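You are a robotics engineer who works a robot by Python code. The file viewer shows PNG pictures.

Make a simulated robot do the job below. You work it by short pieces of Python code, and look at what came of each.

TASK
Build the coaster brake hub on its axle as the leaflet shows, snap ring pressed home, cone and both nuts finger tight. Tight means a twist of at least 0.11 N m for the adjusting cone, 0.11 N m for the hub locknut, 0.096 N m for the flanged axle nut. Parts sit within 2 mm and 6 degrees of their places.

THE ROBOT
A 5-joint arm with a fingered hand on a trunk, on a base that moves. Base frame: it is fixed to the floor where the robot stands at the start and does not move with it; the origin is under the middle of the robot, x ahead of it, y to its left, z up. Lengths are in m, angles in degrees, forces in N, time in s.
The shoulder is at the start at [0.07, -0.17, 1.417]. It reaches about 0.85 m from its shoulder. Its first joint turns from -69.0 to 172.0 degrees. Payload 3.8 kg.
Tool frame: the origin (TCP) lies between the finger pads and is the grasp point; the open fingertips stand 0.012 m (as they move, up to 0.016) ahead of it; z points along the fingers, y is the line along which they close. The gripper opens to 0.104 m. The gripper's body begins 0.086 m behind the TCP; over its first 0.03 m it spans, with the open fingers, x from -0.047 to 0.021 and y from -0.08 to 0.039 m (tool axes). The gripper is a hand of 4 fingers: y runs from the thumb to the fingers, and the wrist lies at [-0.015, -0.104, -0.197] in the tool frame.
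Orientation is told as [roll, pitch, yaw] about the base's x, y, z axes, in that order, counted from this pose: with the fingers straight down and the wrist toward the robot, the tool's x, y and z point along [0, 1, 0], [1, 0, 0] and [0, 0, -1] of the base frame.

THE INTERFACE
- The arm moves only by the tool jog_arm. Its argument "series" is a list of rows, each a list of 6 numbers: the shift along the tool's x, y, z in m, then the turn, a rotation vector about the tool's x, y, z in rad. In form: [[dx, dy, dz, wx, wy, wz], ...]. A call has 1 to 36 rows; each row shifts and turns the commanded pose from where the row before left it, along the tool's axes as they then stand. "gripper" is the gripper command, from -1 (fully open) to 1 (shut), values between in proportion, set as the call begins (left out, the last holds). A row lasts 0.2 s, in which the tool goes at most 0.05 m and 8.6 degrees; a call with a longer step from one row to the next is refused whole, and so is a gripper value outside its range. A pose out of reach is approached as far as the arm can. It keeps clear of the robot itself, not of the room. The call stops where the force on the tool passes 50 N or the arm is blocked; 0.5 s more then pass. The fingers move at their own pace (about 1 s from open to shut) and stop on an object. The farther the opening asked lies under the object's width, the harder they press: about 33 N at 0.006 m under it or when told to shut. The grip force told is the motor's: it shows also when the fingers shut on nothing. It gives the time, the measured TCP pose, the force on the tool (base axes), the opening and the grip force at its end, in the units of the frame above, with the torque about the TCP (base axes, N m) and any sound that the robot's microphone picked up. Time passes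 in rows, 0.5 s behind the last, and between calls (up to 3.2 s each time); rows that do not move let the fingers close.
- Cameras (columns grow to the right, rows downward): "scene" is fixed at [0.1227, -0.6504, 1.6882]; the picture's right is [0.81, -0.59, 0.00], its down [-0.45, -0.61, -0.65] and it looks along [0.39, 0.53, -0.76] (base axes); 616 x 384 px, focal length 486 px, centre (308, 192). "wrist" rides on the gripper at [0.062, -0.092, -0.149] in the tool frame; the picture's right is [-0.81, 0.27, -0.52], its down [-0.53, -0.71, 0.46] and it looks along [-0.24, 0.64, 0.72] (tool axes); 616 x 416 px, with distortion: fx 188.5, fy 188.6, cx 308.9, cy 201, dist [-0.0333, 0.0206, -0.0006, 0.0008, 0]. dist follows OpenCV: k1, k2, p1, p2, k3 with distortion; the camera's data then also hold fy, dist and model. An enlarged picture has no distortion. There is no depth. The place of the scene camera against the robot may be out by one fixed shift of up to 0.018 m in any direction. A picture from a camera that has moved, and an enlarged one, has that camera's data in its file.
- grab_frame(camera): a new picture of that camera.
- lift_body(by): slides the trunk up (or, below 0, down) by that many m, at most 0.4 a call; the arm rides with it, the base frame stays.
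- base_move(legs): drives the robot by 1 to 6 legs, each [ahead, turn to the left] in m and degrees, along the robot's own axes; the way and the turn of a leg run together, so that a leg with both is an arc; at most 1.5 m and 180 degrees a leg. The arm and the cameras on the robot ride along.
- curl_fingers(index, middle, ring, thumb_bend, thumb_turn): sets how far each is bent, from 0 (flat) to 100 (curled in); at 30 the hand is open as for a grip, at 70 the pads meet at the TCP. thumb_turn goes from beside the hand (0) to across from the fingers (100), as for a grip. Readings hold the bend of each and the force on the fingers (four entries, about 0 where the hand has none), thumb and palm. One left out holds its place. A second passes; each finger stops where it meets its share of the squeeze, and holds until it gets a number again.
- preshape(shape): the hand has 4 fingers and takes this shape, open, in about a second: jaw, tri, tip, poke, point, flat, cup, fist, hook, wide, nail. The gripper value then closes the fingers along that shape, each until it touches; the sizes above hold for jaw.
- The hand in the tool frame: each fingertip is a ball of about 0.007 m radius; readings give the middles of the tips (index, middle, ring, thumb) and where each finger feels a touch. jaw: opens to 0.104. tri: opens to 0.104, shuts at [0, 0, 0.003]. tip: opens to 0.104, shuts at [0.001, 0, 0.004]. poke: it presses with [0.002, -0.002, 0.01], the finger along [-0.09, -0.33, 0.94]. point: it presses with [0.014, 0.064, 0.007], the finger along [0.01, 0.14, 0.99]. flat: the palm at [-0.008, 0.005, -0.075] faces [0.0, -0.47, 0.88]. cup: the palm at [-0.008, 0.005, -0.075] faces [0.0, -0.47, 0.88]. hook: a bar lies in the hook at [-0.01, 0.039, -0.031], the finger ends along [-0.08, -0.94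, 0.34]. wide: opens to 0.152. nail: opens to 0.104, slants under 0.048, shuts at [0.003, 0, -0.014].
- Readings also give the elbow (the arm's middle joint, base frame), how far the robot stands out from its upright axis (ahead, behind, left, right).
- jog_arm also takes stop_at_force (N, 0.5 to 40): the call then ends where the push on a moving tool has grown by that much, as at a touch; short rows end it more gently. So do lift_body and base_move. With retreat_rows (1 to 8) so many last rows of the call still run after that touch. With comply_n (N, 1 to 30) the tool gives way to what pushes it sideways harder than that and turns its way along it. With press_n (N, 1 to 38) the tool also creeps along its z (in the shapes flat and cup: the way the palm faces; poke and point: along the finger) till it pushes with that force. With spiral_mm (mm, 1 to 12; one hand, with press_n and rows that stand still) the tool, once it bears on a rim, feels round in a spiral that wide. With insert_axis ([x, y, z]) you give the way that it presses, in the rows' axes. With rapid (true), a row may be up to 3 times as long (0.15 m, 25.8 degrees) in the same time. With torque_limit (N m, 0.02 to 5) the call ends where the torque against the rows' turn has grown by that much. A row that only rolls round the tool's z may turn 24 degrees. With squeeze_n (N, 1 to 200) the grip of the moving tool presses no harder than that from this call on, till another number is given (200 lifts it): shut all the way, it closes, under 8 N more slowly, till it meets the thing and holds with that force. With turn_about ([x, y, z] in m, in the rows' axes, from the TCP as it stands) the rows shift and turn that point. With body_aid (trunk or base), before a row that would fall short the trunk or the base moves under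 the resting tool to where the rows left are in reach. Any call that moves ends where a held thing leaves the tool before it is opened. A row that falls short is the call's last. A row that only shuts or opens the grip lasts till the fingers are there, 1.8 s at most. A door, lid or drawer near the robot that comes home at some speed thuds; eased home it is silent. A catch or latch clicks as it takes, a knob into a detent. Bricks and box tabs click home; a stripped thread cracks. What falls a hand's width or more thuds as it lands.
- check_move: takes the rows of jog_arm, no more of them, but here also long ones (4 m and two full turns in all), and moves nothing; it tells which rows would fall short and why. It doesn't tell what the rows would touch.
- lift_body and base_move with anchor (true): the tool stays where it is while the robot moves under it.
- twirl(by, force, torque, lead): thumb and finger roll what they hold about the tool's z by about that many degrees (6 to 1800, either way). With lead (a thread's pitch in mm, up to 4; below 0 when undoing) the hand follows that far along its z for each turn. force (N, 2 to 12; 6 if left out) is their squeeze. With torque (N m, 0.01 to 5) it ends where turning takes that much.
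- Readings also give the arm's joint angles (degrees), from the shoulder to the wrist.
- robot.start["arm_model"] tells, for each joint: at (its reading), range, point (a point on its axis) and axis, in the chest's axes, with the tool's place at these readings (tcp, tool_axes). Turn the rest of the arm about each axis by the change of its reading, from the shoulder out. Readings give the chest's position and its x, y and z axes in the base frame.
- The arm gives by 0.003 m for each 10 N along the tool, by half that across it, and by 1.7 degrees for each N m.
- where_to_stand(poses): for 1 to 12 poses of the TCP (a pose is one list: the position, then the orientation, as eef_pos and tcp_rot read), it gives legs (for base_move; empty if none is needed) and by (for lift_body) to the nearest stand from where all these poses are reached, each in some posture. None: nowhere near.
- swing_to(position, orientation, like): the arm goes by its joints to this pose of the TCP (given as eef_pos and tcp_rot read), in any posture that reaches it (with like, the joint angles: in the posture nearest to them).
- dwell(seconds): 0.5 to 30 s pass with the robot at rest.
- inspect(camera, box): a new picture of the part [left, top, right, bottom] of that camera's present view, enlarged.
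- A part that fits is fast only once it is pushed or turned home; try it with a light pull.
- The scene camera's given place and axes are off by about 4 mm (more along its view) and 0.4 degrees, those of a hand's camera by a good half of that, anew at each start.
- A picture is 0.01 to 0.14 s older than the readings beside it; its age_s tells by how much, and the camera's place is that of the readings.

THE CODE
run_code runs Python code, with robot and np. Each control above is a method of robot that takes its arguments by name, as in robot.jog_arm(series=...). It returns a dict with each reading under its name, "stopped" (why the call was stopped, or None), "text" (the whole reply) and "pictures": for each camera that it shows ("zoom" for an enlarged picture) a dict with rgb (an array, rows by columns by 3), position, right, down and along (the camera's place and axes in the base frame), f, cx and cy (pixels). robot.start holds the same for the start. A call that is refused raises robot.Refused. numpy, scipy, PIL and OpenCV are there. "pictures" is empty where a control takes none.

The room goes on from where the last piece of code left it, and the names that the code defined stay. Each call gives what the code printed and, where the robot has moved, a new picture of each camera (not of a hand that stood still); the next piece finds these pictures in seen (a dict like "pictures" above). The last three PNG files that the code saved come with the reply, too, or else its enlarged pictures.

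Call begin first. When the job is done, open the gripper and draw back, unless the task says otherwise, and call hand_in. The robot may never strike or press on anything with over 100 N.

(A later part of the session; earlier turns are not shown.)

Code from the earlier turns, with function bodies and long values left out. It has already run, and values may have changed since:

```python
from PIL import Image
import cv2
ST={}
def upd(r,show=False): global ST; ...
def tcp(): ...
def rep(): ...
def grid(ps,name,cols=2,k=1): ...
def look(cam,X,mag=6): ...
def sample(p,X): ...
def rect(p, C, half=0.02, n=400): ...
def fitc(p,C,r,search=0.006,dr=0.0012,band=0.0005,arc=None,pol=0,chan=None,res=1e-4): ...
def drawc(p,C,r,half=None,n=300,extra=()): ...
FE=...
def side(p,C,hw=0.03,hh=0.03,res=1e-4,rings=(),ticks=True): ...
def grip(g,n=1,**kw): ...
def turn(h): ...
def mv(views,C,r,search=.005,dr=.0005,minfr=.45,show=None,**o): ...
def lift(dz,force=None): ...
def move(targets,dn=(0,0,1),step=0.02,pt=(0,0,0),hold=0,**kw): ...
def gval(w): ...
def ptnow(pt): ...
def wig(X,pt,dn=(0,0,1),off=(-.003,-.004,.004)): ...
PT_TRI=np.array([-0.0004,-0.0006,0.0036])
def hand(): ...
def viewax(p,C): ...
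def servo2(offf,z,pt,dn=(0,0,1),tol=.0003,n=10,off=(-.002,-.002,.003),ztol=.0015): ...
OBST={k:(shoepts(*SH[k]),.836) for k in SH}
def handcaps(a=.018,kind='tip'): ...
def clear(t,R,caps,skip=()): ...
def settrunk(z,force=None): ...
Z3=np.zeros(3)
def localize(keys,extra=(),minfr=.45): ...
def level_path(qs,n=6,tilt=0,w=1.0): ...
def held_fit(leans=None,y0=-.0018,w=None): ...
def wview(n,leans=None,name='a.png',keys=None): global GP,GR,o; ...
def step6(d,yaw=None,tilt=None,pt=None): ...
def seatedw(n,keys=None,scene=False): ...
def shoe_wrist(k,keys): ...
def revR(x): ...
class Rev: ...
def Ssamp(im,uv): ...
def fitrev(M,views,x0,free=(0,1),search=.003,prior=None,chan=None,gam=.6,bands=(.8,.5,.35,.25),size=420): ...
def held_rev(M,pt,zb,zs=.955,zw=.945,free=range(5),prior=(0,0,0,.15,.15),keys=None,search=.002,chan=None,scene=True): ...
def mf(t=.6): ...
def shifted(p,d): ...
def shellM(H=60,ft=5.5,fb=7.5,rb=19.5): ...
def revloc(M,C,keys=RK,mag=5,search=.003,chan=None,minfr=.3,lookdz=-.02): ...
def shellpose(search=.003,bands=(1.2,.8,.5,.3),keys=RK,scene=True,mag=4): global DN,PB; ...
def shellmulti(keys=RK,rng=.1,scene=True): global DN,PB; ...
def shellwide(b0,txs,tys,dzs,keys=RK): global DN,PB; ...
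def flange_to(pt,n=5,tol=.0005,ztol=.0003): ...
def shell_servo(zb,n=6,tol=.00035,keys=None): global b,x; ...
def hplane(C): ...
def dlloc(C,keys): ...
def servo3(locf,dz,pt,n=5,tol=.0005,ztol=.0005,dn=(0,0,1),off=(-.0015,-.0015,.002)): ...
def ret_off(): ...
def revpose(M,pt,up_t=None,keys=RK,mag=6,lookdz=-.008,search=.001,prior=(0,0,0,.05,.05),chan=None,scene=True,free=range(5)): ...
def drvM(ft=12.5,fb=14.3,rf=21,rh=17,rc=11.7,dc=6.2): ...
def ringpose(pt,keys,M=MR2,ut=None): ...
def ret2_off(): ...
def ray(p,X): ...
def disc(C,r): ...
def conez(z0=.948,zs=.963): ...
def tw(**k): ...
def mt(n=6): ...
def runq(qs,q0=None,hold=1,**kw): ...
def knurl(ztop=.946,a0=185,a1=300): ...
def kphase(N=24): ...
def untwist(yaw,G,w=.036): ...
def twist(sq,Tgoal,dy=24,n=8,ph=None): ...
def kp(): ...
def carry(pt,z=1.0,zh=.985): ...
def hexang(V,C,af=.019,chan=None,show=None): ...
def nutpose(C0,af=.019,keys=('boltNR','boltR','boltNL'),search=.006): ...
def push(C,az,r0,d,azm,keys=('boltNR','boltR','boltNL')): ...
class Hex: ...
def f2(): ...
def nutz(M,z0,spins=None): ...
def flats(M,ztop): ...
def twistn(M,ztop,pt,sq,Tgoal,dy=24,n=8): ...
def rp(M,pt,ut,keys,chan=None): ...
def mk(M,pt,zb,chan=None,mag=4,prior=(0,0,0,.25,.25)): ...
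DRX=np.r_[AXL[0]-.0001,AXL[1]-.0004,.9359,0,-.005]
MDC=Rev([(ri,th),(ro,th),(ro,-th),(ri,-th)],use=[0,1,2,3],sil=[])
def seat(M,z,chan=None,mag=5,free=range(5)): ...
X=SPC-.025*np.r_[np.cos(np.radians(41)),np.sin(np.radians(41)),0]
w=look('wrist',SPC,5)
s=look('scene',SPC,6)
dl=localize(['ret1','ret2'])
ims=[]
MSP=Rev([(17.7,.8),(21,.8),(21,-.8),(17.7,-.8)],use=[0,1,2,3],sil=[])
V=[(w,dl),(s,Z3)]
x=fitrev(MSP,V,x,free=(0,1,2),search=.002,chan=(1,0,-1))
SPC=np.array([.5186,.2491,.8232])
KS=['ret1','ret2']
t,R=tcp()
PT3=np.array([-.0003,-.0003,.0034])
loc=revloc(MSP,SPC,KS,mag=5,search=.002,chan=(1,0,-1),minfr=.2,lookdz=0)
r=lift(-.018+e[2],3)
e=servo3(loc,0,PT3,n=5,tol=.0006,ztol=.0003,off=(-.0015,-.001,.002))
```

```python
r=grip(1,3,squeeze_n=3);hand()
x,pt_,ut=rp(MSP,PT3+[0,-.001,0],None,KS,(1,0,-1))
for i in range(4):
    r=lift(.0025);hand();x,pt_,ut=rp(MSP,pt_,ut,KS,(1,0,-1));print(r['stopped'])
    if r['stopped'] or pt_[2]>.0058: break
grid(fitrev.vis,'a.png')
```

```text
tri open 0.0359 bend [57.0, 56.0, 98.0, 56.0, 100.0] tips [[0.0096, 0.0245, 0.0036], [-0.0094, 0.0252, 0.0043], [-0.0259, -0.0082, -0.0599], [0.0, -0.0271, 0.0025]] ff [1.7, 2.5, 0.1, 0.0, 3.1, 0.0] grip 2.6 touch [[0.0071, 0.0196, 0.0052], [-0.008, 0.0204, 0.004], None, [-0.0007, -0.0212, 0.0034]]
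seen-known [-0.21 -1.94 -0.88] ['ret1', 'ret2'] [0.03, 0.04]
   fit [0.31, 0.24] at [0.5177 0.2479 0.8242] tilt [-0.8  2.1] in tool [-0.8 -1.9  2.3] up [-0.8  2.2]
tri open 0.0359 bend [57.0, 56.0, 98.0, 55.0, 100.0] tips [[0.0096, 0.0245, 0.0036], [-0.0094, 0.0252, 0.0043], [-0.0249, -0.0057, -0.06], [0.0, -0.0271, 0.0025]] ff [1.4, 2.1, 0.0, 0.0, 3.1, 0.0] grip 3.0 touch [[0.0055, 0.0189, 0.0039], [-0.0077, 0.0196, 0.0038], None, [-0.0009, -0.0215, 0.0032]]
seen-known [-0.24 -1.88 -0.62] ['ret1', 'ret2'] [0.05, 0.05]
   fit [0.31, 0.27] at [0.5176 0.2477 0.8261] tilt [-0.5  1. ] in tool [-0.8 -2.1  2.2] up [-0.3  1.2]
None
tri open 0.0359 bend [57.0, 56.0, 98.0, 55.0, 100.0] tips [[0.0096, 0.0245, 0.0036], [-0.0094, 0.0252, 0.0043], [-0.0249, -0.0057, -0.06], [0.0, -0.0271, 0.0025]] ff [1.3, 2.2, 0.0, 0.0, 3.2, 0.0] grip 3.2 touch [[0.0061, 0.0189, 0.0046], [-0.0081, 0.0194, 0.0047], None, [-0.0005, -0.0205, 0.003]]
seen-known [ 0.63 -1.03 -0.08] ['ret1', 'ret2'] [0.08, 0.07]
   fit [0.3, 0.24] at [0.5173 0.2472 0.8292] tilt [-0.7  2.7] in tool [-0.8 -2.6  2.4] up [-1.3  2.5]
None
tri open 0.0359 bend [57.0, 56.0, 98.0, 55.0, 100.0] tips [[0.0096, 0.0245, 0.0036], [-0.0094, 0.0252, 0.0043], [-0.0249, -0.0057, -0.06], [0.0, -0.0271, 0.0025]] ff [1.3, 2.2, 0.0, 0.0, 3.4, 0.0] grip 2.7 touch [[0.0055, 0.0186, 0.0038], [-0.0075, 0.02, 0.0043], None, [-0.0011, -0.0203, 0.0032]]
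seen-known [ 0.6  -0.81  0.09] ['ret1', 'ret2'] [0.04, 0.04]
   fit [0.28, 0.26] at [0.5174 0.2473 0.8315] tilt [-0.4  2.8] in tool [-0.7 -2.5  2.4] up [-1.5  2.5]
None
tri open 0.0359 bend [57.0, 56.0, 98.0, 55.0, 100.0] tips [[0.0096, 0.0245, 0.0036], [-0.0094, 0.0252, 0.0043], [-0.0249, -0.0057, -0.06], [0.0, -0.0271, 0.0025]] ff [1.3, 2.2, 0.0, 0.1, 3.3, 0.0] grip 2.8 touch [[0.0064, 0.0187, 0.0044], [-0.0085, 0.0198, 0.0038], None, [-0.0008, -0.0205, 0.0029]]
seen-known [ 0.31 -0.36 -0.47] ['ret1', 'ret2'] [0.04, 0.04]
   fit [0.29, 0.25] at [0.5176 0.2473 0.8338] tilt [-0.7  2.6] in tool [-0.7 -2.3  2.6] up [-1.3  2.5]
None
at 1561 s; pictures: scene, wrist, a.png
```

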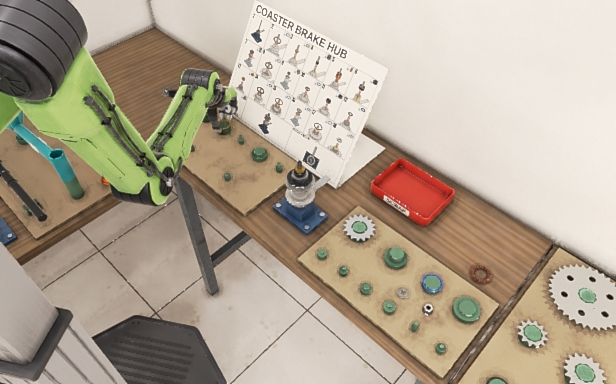

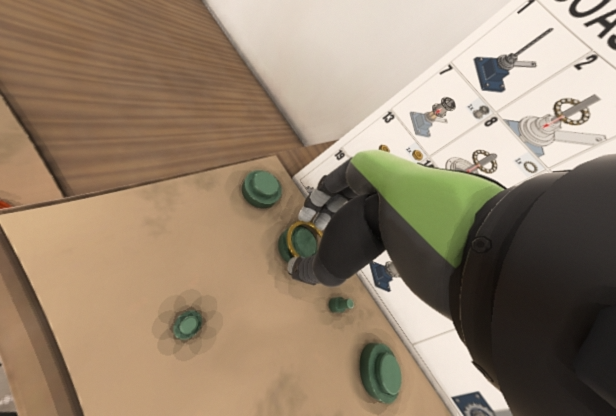

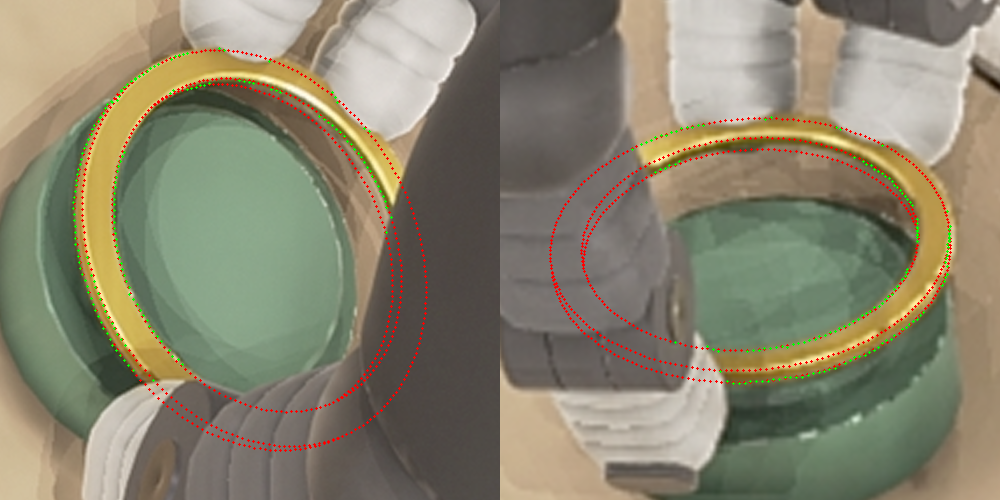

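```python
PS=np.array([-.0008,-.002,.003])
carry(PS,1.0,.985)
f=mk(MSP,PS,-.0008,chan=(1,0,-1));o=f();print(o*1e3);PS=f.st['pt'].copy()
if np.hypot(*o[:2])>.001: o=servo2(f,.98,PS,tol=.0007,n=3)
r=lift(.9415-f.x[2],2.5);print(r['stopped']);hand()
o=servo2(f,ptnow(PS)[2],PS,tol=.0003,n=6,off=(-.001,-.001,.002));grid(f.vis+[v[0] for v in f.V],'a.png')
```

```text
chest [-0.0043 -0.0015  1.4516] heading 6.71 [-0.0074, 0.0007, 6.6]
t 1568.3 tcp [ 0.5219 -0.0899  0.9886] [-0.   0.1  7.6] eef [ 0.5224 -0.0893  0.9869] q [  5.5  -0.6 104.6 -73.2  -1. ] F [-0.5, -0.1, 0.1] open 0.0353 grip 3.1 
tri open 0.0353 bend [57.0, 56.0, 98.0, 55.0, 100.0] tips [[0.0086, 0.0225, 0.0044], [-0.0094, 0.0252, 0.0043], [-0.0249, -0.0057, -0.06], [0.0, -0.0271, 0.0025]] ff [1.1, 2.1, 0.1, 0.1, 3.3, 0.1] grip 3.1 touch [[0.0063, 0.0196, 0.0046], [-0.0083, 0.0196, 0.0039], None, [-0.0013, -0.021, 0.0026]]
seen-known [ 1.11 -0.61  0.  ] ['boltNR', 'boltNL', 'boltFL'] [0.05, 0.06, 0.04]
    fit [0.3, 0.36] in tool [-1.3 -1.4  3.4] tilt [-0.1  0.5] z 0.9853 [-1.7609  0.3423  0.    ]
seen-known [ 1.11 -0.61  0.02] ['boltNR', 'boltNL', 'boltFL'] [0.05, 0.05, 0.04]
    fit [0.32, 0.33] in tool [-1.4 -1.3  3.5] tilt [-1.3  0.7] z 0.9851   off [-1.61  0.21] z 0.9853
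seen-known [ 0.33 -0.84 -0.12] ['boltNR', 'boltNL', 'boltFL'] [0.15, 0.13, 0.08]
    fit [0.33, 0.31] in tool [-1.3 -1.6  3.2] tilt [-0.8  0.3] z 0.9791   off [0.13 1.  ] z 0.9788
seen-known [ 0.2  -0.29 -0.38] ['boltNR', 'boltNL', 'boltFL'] [0.07, 0.08, 0.02]
    fit [0.33, 0.32] in tool [-1.3 -1.6  3.2] tilt [-1.1  0.3] z 0.9798   off [ 0.17 -0.75] z 0.9793
seen-known [ 0.68 -0.93  0.27] ['boltNR', 'boltNL', 'boltFL'] [0.14, 0.15, 0.08]
    fit [0.32, 0.32] in tool [-1.4 -1.5  3.3] tilt [-1.  -0.2] z 0.9791   off [ 0.63 -0.03] z 0.9793
None
tri open 0.0353 bend [57.0, 56.0, 98.0, 55.0, 100.0] tips [[0.0086, 0.0225, 0.0044], [-0.0094, 0.0252, 0.0043], [-0.0249, -0.0057, -0.06], [0.0, -0.0271, 0.0025]] ff [1.2, 2.1, 0.0, 0.0, 3.1, 0.0] grip 2.9 touch [[0.0061, 0.0194, 0.0038], [-0.0076, 0.0186, 0.0039], None, [-0.0008, -0.0211, 0.0033]]
seen-known [1.05 0.54 0.22] ['boltNR', 'boltNL', 'boltFL'] [0.12, 0.1, 0.05]
    fit [0.25, 0.27] in tool [-1.4 -1.4  3. ] tilt [-0.9 -0.5] z 0.9422   off [ 0.94 -0.69] z 0.942
seen-known [ 0.72  0.57 -0.14] ['boltNR', 'boltNL', 'boltFL'] [0.06, 0.1, 0.04]
    fit [0.25, 0.31] in tool [-1.3 -1.5  2.9] tilt [-1.6  1.3] z 0.9422   off [0.3  0.79] z 0.9416
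seen-known [ 1.53 -0.01  0.54] ['boltNR', 'boltNL', 'boltFL'] [0.12, 0.08, 0.03]
    fit [0.26, 0.3] in tool [-1.4 -1.3  3.1] tilt [-1.9  1.1] z 0.9427   off [-1.38  0.2 ] z 0.943
seen-known [ 0.63  0.48 -0.22] ['boltNR', 'boltNL', 'boltFL'] [0.04, 0.06, 0.02]
    fit [0.27, 0.26] in tool [-1.4 -1.3  3.1] tilt [-0.9  1. ] z 0.9408   off [ 1.26 -0.49] z 0.9404
seen-known [ 0.6  -0.32 -0.  ] ['boltNR', 'boltNL', 'boltFL'] [0.14, 0.14, 0.1]
    fit [0.27, 0.3] in tool [-1.4 -1.3  3.1] tilt [-1.6  0.9] z 0.9428   off [-0.45  0.85] z 0.9426
seen-known [ 0.84 -0.33 -0.09] ['boltNR', 'boltNL', 'boltFL'] [0.11, 0.07, 0.04]
    fit [0.26, 0.33] in tool [-1.4 -1.4  3.1] tilt [-1.6  1.1] z 0.943   off [-0.1  -0.04] z 0.9427
at 1577 s; pictures: scene, wrist, a.png
```

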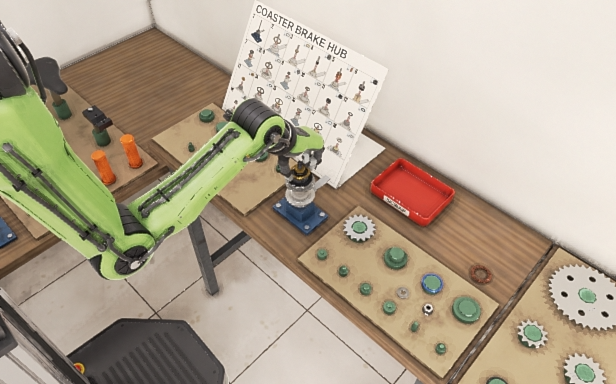

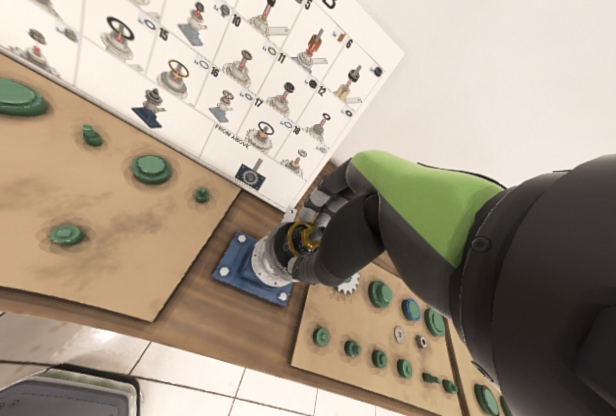

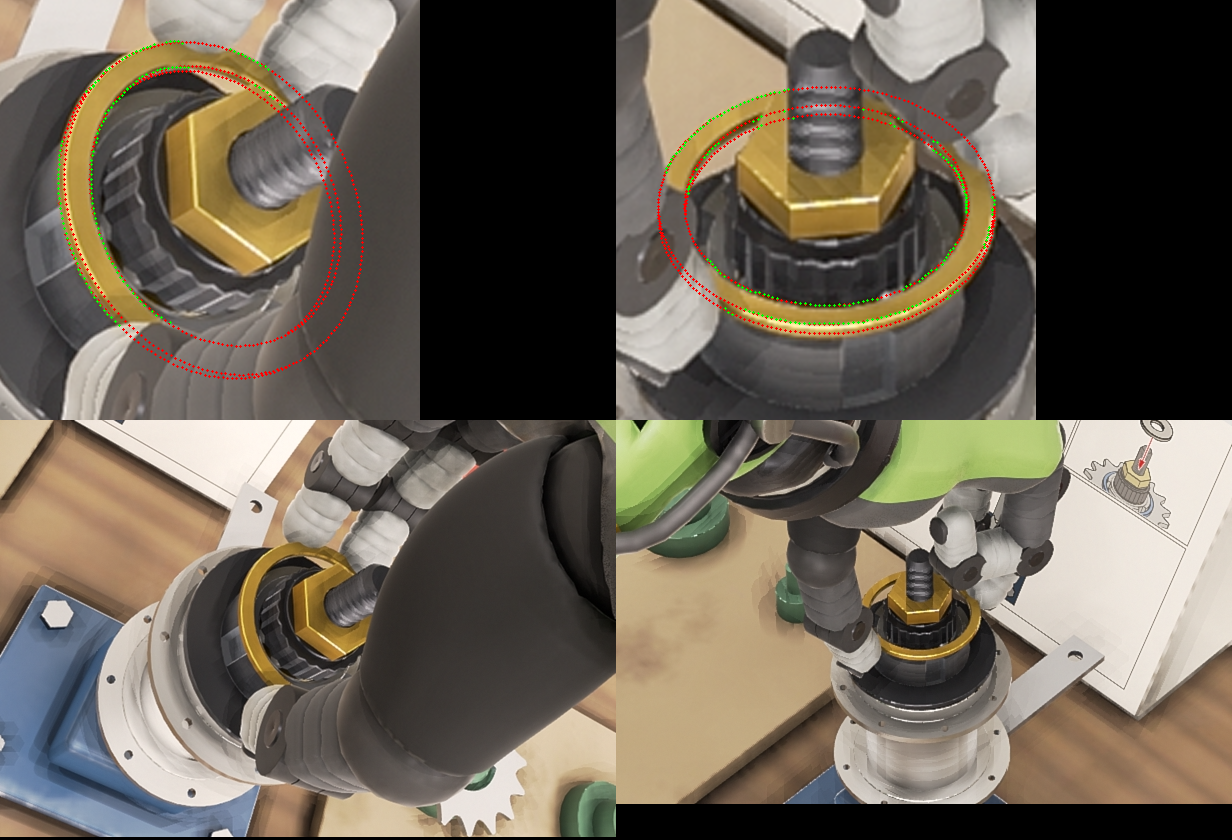

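```python
r=lift(.9345-f.x[2],2.5);print(r['stopped']);hand();print(f()*1e3);grid(f.vis+[v[0] for v in f.V],'a.png')
```

```text
None
tri open 0.0353 bend [57.0, 56.0, 98.0, 55.0, 100.0] tips [[0.0086, 0.0225, 0.0044], [-0.0094, 0.0252, 0.0043], [-0.0249, -0.0057, -0.06], [0.0, -0.0271, 0.0025]] ff [1.3, 3.0, 0.0, 0.1, 3.2, 0.1] grip 3.0 touch [[0.0062, 0.0189, 0.0045], [-0.0095, 0.021, 0.0064], None, [-0.0008, -0.0208, 0.0028]]
seen-known [ 0.35  0.17 -1.28] ['boltNR', 'boltNL', 'boltFL'] [0.06, 0.08, 0.03]
    fit [0.2, 0.23] in tool [-1.3 -1.3  3.2] tilt [-0.9  1.4] z 0.9342 [ 0.4256 -0.0849 -0.    ]
at 1579 s; pictures: scene, wrist, a.png
```

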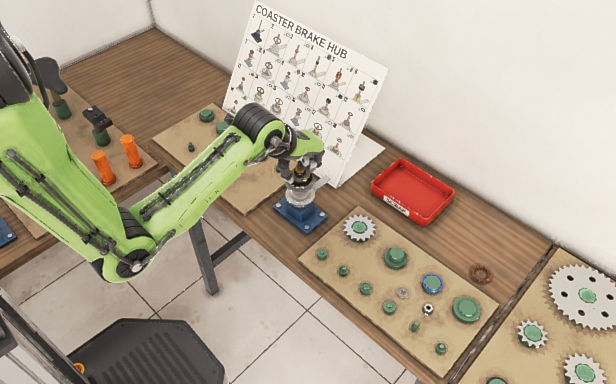

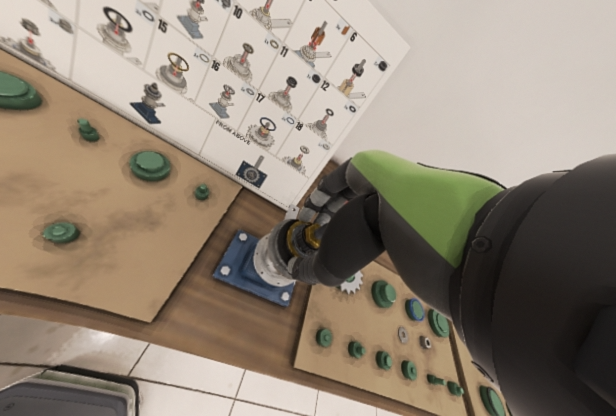

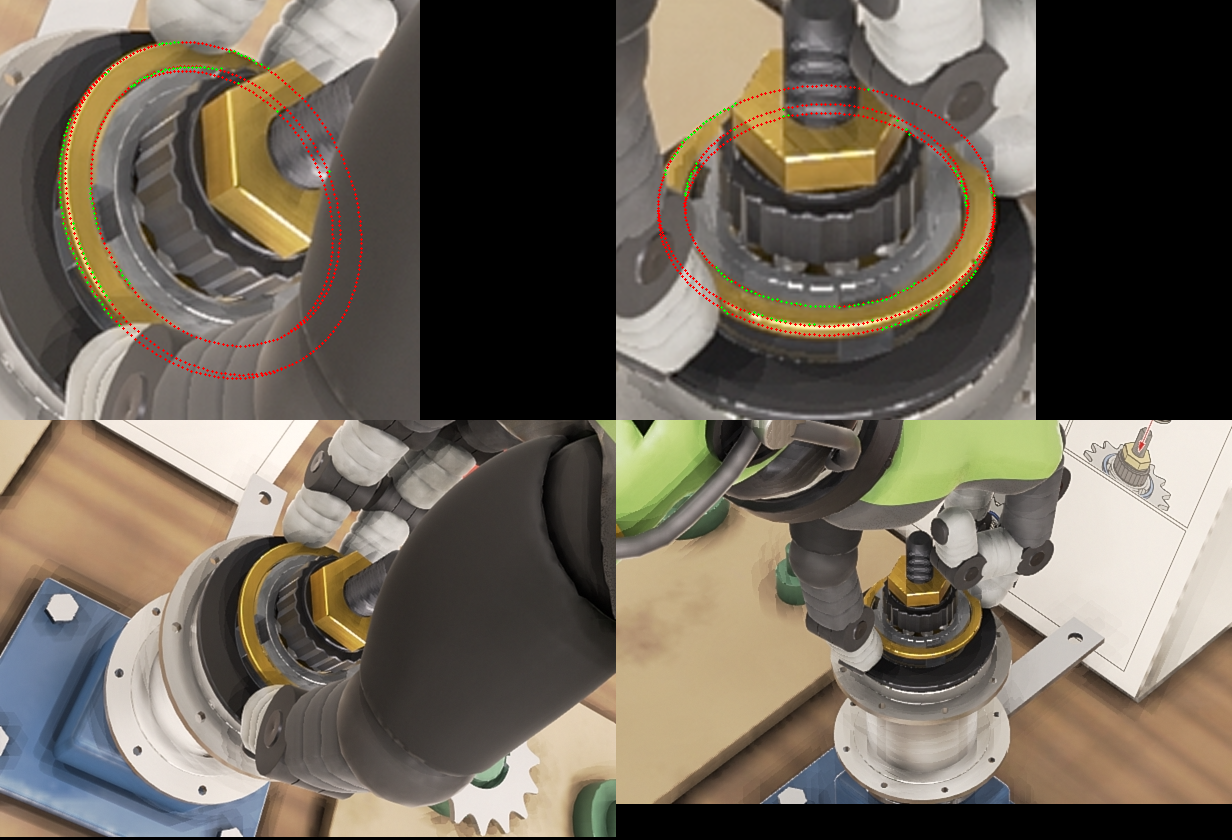

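```python
r=grip(gval(.052),2);hand()
r=lift(.07,3);print(r['stopped'])
x=seat(MDC,.9247);x=seat(MSP,.9265,chan=(1,0,-1))
```

```text
tri open 0.0514 bend [50.0, 50.0, 95.0, 51.0, 100.0] tips [[0.0088, 0.0334, 0.0037], [-0.0087, 0.0342, 0.0037], [-0.025, -0.0067, -0.0563], [0.0002, -0.0343, 0.0031]] ff [0.0, 0.0, 0.1, 0.0, 0.0, 0.0] grip 0.2 touch None
None
seen-known [-0.44  0.38 -1.44] ['boltNR', 'boltNL', 'boltFL'] [0.12, 0.08, 0.05]
[0.39, 0.38] [-0.38 -0.45] 0.9246 [ 0.8 -1.5]
seen-known [-0.43  0.36 -1.47] ['boltNR', 'boltNL', 'boltFL'] [0.13, 0.08, 0.05]
[0.34, 0.35] [-0.14 -0.33] 0.927 [ 0.2 -0.3]
at 1585 s; pictures: scene, wrist, a.png
```

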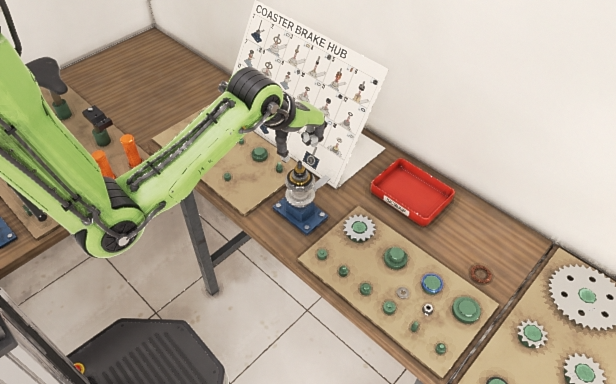

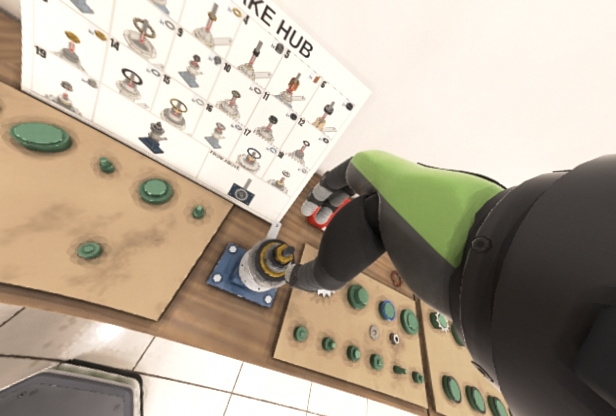

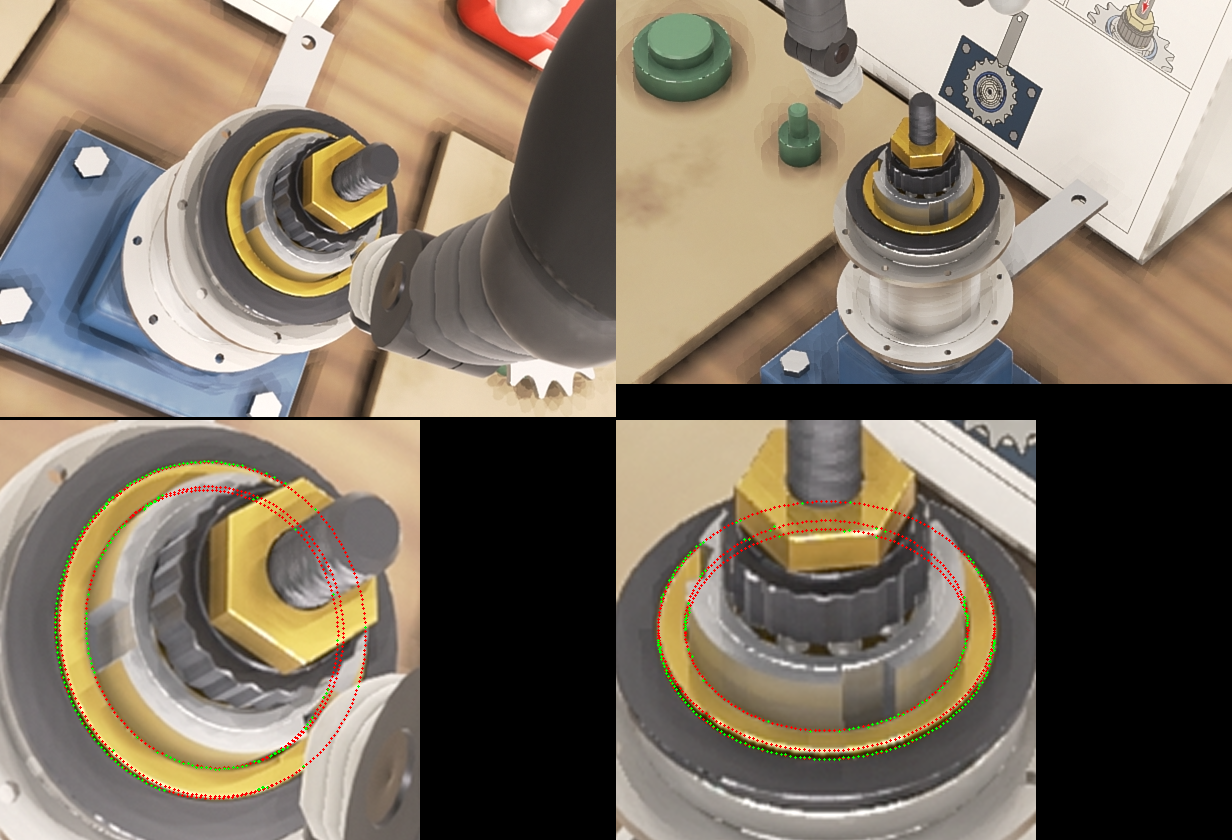

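```python
def polar(V,C,r0,r1,res=.25,dr=1e-4):
    th=np.radians(np.arange(0,360,res));rr=np.arange(r1,r0,-dr);out=[]
    for p,d in V:
        X=C+d+np.stack([rr[:,None]*np.cos(th),rr[:,None]*np.sin(th),0*rr[:,None]*th],-1);im=(np.clip(sample(p,X),0,255)/255)**.7*255;im=im.astype(np.uint8).copy()
        for a in range(0,360,5):
            uu=int(a/res);cv2.line(im,(uu,0),(uu,10 if a%10==0 else 5),(255,0,0),1)
            if a%20==0: cv2.putText(im,str(a),(uu-8,22),0,.4,(255,0,0),1)
        out.append(im)
    return np.vstack(out)
V=seat.V;Image.fromarray(polar(V,np.r_[DRX[:2],.9359],.010,.022)).save('b.png')
grip(gval(.085),2);SP=np.array([.593,-.218,.825])
turn(hplane(SP));move([np.r_[SP[:2]-[.03,0],1.0]],pt=PT_TRI);settrunk(1.38,5);move([np.r_[SP[:2]-[.03,0],.92]],pt=PT_TRI,hold=1);rep()
localize.last=np.zeros(3);dl=localize(['boltNR','boltR','boltNL','swasher'])
w=look('wrist',SP,4);s=look('scene',SP,6)
grid([side(shifted(w,dl),SP,.045,.045,1.5e-4),side(s,SP,.045,.045,1.5e-4),rect(shifted(w,dl),SP,.045,600),rect(s,SP,.045,600)],'a.png')
```

```text
chest [-0.0054  0.0006  1.4733] heading -6.13 [-0.0064, 0.0004, -6.4]
t 1595.5 tcp [ 0.5637 -0.2175  0.9243] [ 0.1  0.  -6.4] eef [ 0.5629 -0.2187  0.9242] q [ 18.1   0.1  88.6 -69.7   0.3] F [0.5, 0.3, 0.2] open 0.0848 grip 0.1 
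seen-known [ 1.04  0.6  -0.09] ['boltNR', 'boltR', 'boltNL', 'swasher'] [0.12, 0.15, 0.16, 0.16]
at 1596 s; pictures: scene, wrist, b.png, a.png
```

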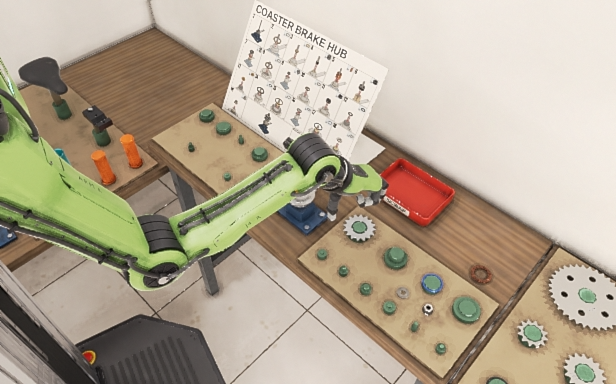

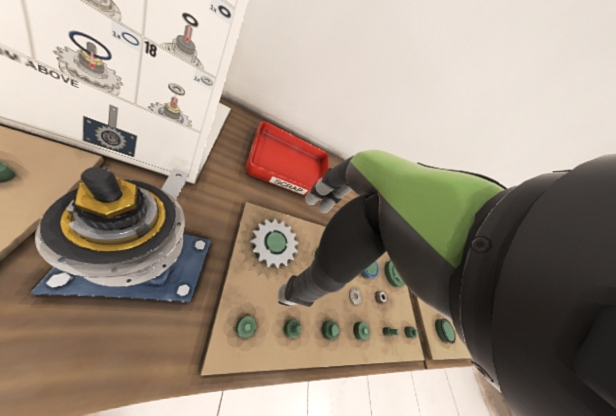

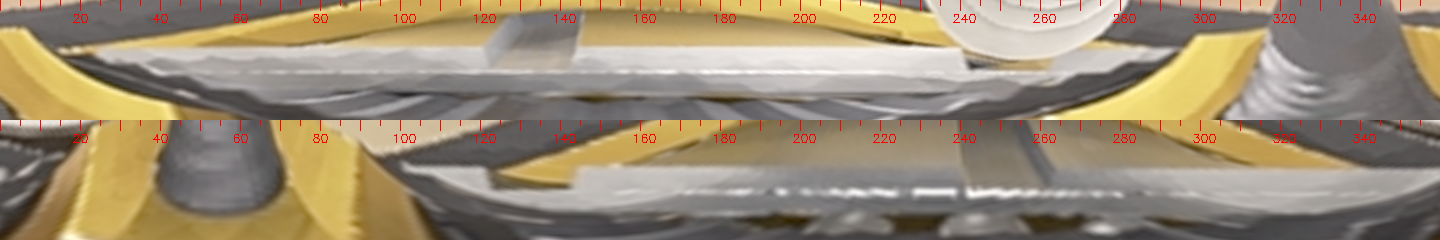

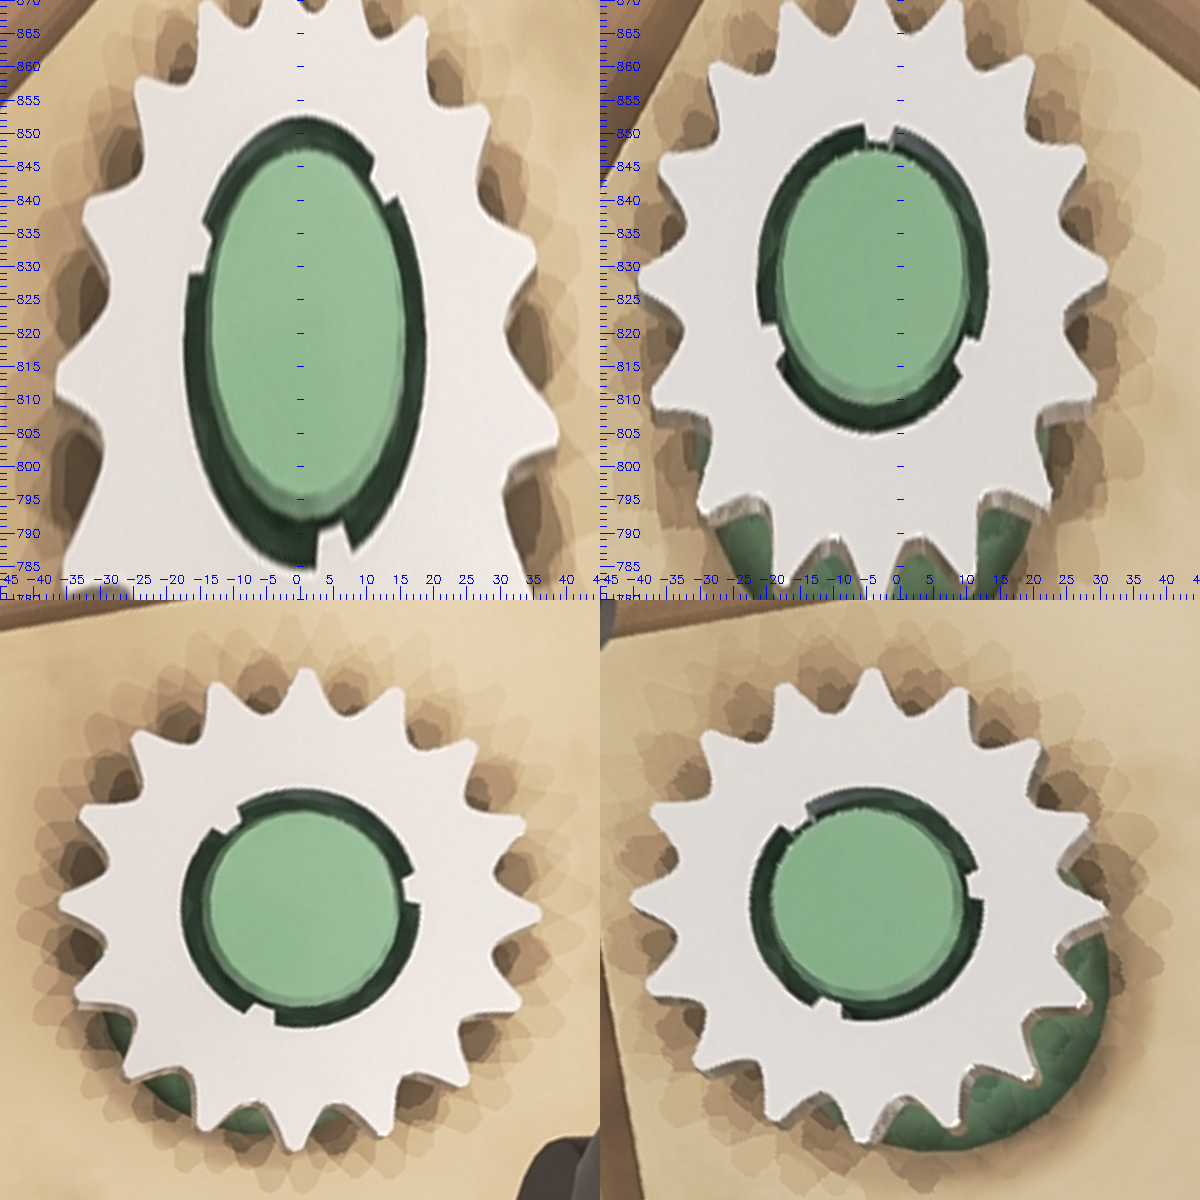

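```python
C,r0,e,info=mv([shifted(w,dl),s],[.5912,-.2165,.828],.0176,search=.004,dr=.0005,minfr=.3,pol=1);print(C,r0,e,info)
Image.fromarray(polar([(w,dl),(s,Z3)],C,.012,.040)).save('a.png')
d_,e_=viewax(s,C);d2,e2=viewax(w,C)
grid([side(s,C-.03*d_-[0,0,.008],.03,.016,5e-5*2),side(shifted(w,dl),C-.03*d2-[0,0,.008],.03,.016,1e-4)],'b.png')
```

```text
[ 0.5889 -0.2162  0.8313] 0.017463695302892972 [0.02 0.02] [np.float64(0.9), np.float64(0.88)]
at 1596 s; pictures: a.png, b.png
```

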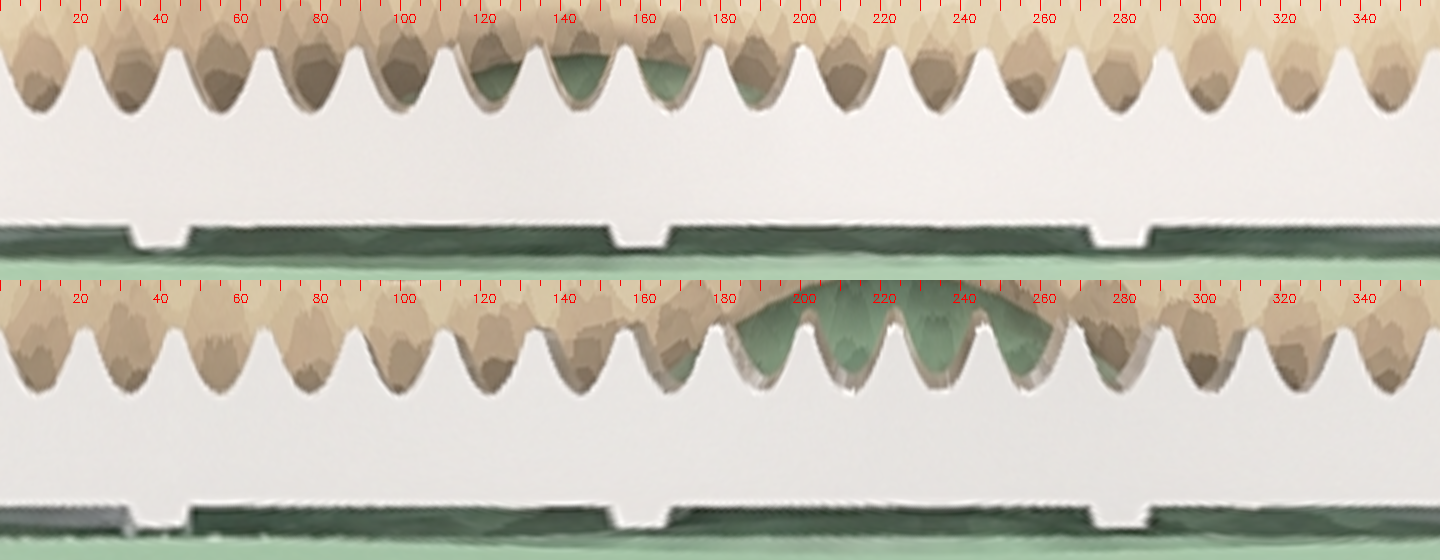

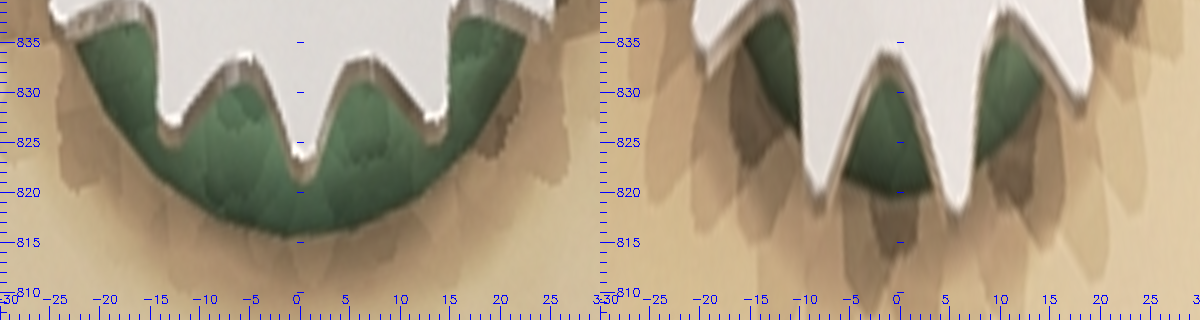

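```python
SP=np.array([.5889,-.2162,.8313]);FE['sprk']=(SP.copy(),.0175,{'pol':1})
def tabs(V,C,rr=(.0158,.0168)):
    "azimuth (mod 120) of the sprocket's tabs, and of its teeth (mod 22.5)"
    th=np.arange(0,360,.25);out=[]
    for p,d in V:
        R_=np.linspace(*rr,4);X=C+d+np.stack([R_[:,None]*np.cos(np.radians(th)),R_[:,None]*np.sin(np.radians(th)),0*R_[:,None]*th],-1);g=sample(p,X).mean((0,2))
        k=np.zeros(len(th));k[:28]=1;k[-28:]=1;k[32:60]=-1;k[-60:-32]=-1
        c=np.real(np.fft.ifft(np.fft.fft(g)*np.conj(np.fft.fft(k)))).reshape(3,-1);out.append(round(float(th[np.maximum(c,0).sum(0).argmax()]),2))
    return out
def U(az): return np.array([np.cos(np.radians(az)),np.sin(np.radians(az)),0.])
grip(gval(.088),2);hand();TH=np.array(ST['fingertips'][3]);KP=['boltNR','boltR','sprk']
T_=SP+[0,0,-.0012]+.0405*U(212.5)
move([T_+dl+[0,0,.04]],pt=TH);wig(T_+dl+[0,0,.02],TH)
e=servo3(dlloc(T_,KP),.016,TH,n=3,tol=.0006,ztol=.001)
r=lift(-.016+e[2],2.5);print(r['stopped']);hand();dl=localize(KP)
grid([look('wrist',SP,3),look('scene',SP,6)],'a.png');print(tabs([(look('wrist',SP,4),dl)],SP))
```

```text
tri open 0.0881 bend [36.0, 36.0, 95.0, 37.0, 98.0] tips [[0.0095, 0.0509, 0.0043], [-0.0092, 0.0504, 0.0042], [-0.025, -0.0067, -0.0563], [0.0003, -0.052, 0.0029]] ff [0.0, 0.1, 0.0, 0.0, 0.0, 0.1] grip 0.0 touch None
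seen-known [0.79 0.6  0.03] ['boltNR', 'boltR', 'sprk'] [0.16, 0.13, 0.13]
   err [-0.01 -0.18 -4.38]
seen-known [ 0.15  0.31 -0.68] ['boltNR', 'boltR', 'sprk'] [0.16, 0.07, 0.13]
   err [-0.76 -0.3   0.24]
seen-known [ 0.37  0.45 -0.26] ['boltNR', 'boltR', 'sprk'] [0.15, 0.09, 0.14]
   err [ 0.15 -0.44 -0.71]
None
tri open 0.0881 bend [36.0, 36.0, 95.0, 37.0, 98.0] tips [[0.0095, 0.0509, 0.0043], [-0.0092, 0.0504, 0.0042], [-0.025, -0.0067, -0.0563], [0.0003, -0.052, 0.0029]] ff [0.0, 0.1, 0.0, 0.0, 0.1, 0.0] grip 0.1 touch None
seen-known [-0.82  1.9  -0.27] ['boltNR', 'boltR', 'sprk'] [0.1, 0.3, 0.37]
[39.75]
at 1602 s; pictures: scene, wrist, a.png
```

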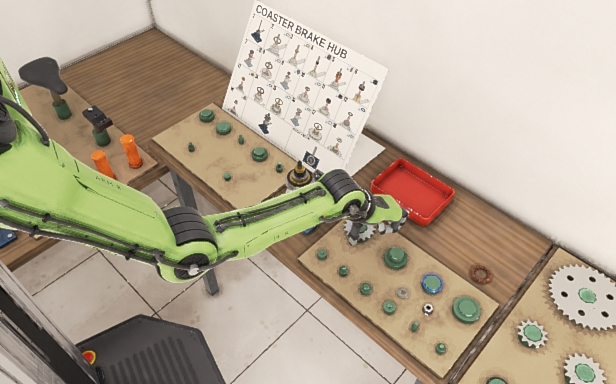

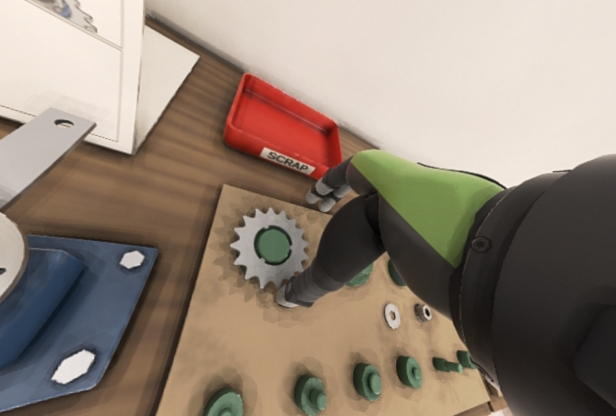

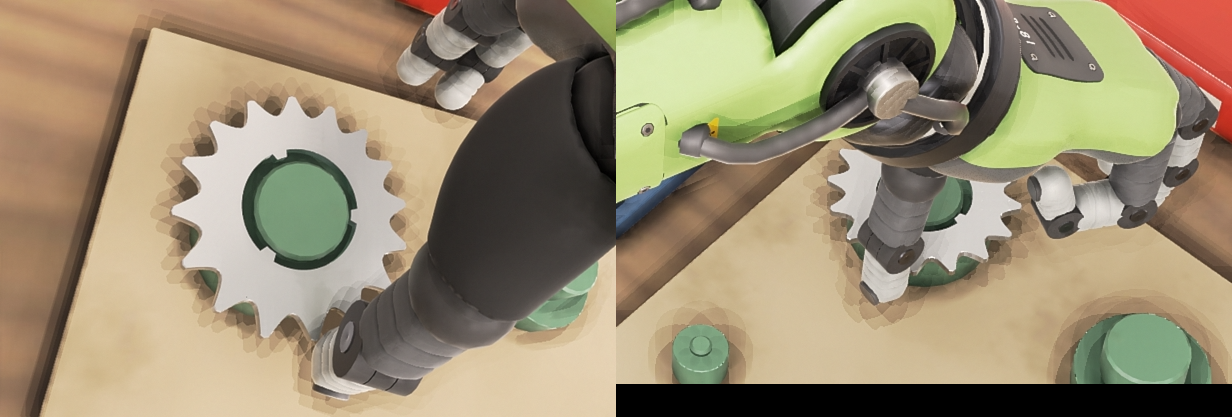

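```python
Cc=SP+[0,0,-.0012]+dl
pts=[Cc+.039*U(a) for a in np.arange(212.5,179,-4)]
r=move(pts,pt=TH,hold=1);hand();print(mf())
dl=localize(['boltNR','boltR']);w=look('wrist',SP,4);c,rr,e,fr=fitc(shifted(w,dl),SP,.0175,search=.002,dr=.0002,pol=1);print((c-SP)*1e3,fr,tabs([(w,dl)],c))
grid([look('wrist',SP,3),look('scene',SP,6)],'a.png')
```

```text
tri open 0.0881 bend [36.0, 36.0, 95.0, 37.0, 98.0] tips [[0.0095, 0.0509, 0.0043], [-0.0092, 0.0504, 0.0042], [-0.025, -0.0067, -0.0563], [0.0003, -0.052, 0.0029]] ff [0.1, 0.0, 0.1, 0.0, 0.2, 0.0] grip 0.1 touch None
[-0.16 -0.26 -0.51]
seen-known [-0.7   1.7  -0.88] ['boltNR', 'boltR'] [0.02, 0.02]
[1.8836 1.1277 0.    ] 0.8777777777777778 [39.75]
at 1605 s; pictures: scene, wrist, a.png
```

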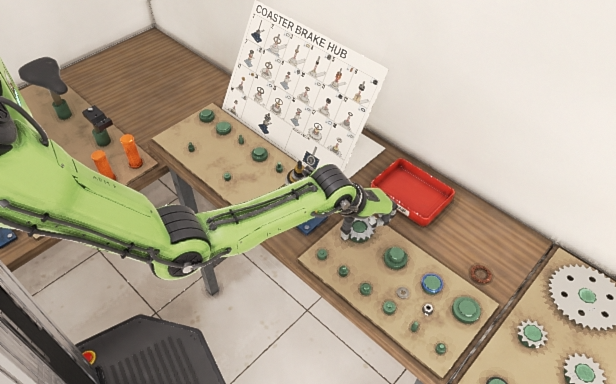

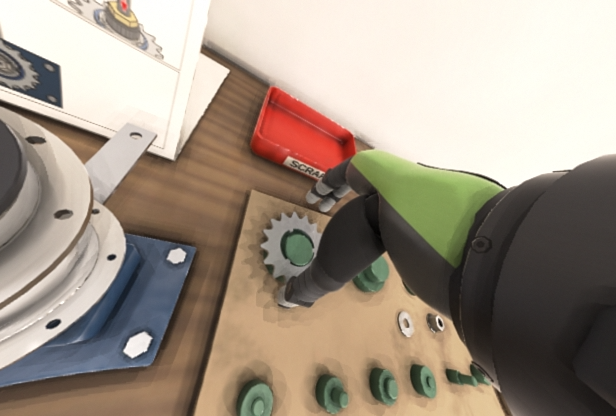

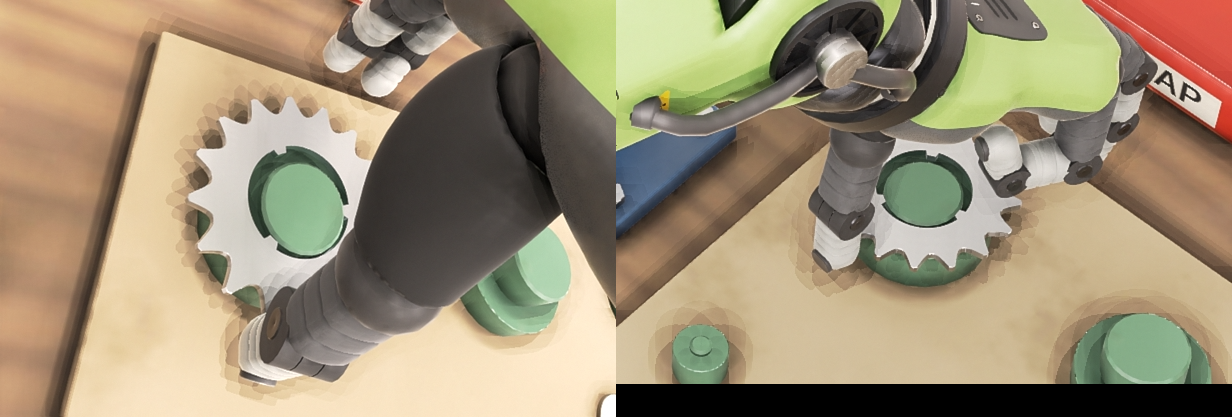

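```python
r=lift(.02);upd(robot.preshape(shape='tip'));grip(gval(.084),2);hand()
KB=['boltNR','boltR'];G=SP+[0,0,-.0012];PT2=np.array([0,-.0006,.0036])
def sprk(keys=KB,C=None):
    C=SP if C is None else C
    dl=localize(keys);w=look('wrist',C,4);s=look('scene',C,6);c,rr,e,fr=fitc(shifted(w,dl),C,.0175,search=.003,dr=.0002,pol=1);c2,rr,e,fr2=fitc(s,C,.0175,search=.003,dr=.0002,pol=1)
    a=tabs([(w,dl)],c)+tabs([(s,Z3)],c2);print('   sprocket',((c-SP)*1e3).round(1),round(fr,2),((c2-SP)*1e3).round(1),round(fr2,2),'tabs',a);sprk.vis=[w,s];return a
dl=localize(KB);wig(G+dl+[0,0,.016],PT2)
e=servo3(dlloc(G,KB),.016,PT2,n=3,tol=.0007,ztol=.001)
r=lift(-.016+e[2],2.5);print(r['stopped']);hand();sprk()
r=tw(by=36,force=4);a=sprk();hand();grid(sprk.vis,'a.png')
```

```text
tip open 0.0799 bend [37.0, 93.0, 95.0, 40.0, 99.0] tips [[0.0003, 0.0487, 0.0037], [-0.0087, -0.0045, -0.0476], [-0.0249, -0.0069, -0.0547], [-0.0003, -0.0496, 0.0016]] ff [0.0, 0.0, 0.0, 0.1, 0.0, 0.0] grip 0.1 touch None
seen-known [ 0.42 -0.36 -1.24] ['boltNR', 'boltR'] [0.03, 0.01]
seen-known [ 0.19  0.09 -1.16] ['boltNR', 'boltR'] [0.01, 0.02]
   err [ 0.54  0.46 -0.39]
seen-known [-0.3  -0.36 -1.77] ['boltNR', 'boltR'] [0.02, 0.03]
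   err [ 0.79 -0.17  0.66]
seen-known [ 0.57 -0.34 -1.3 ] ['boltNR', 'boltR'] [0.01, 0.02]
   err [ 0.42  0.21 -0.51]
None
tip open 0.085 bend [37.0, 93.0, 95.0, 37.0, 98.0] tips [[0.0003, 0.0487, 0.0037], [-0.0087, -0.0045, -0.0476], [-0.0249, -0.0069, -0.0547], [-0.0002, -0.0506, 0.0023]] ff [0.1, 0.0, 0.0, 0.0, 0.1, 0.1] grip 0.1 touch None
seen-known [-1.09  0.48 -0.99] ['boltNR', 'boltR'] [0.03, 0.02]
   sprocket [2.1 1.  0. ] 0.72 [1.7 1.6 0. ] 0.66 tabs [40.0, 40.0]
twirl {'by': 36, 'force': 4} -> fingers rolled: 34.0 | strokes: 2 | stopped None F [0.2, 0.1, 0.3] T [0.01, 0.0, 0.0] t 1619.4
seen-known [-0.88  0.68 -0.72] ['boltNR', 'boltR'] [0.03, 0.03]
   sprocket [-0.5  1.1  0. ] 0.9 [-0.9  1.6  0. ] 0.69 tabs [115.75, 115.5]
tip open 0.0746 bend [43.0, 92.0, 94.0, 38.0, 100.0] tips [[0.008, 0.0421, 0.0035], [-0.0087, -0.0034, -0.046], [-0.0248, -0.0064, -0.0543], [-0.0083, -0.0445, 0.0024]] ff [0.0, 0.0, 0.1, 0.0, 0.1, 0.0] grip 0.1 touch None
at 1619 s; pictures: scene, wrist, a.png
```

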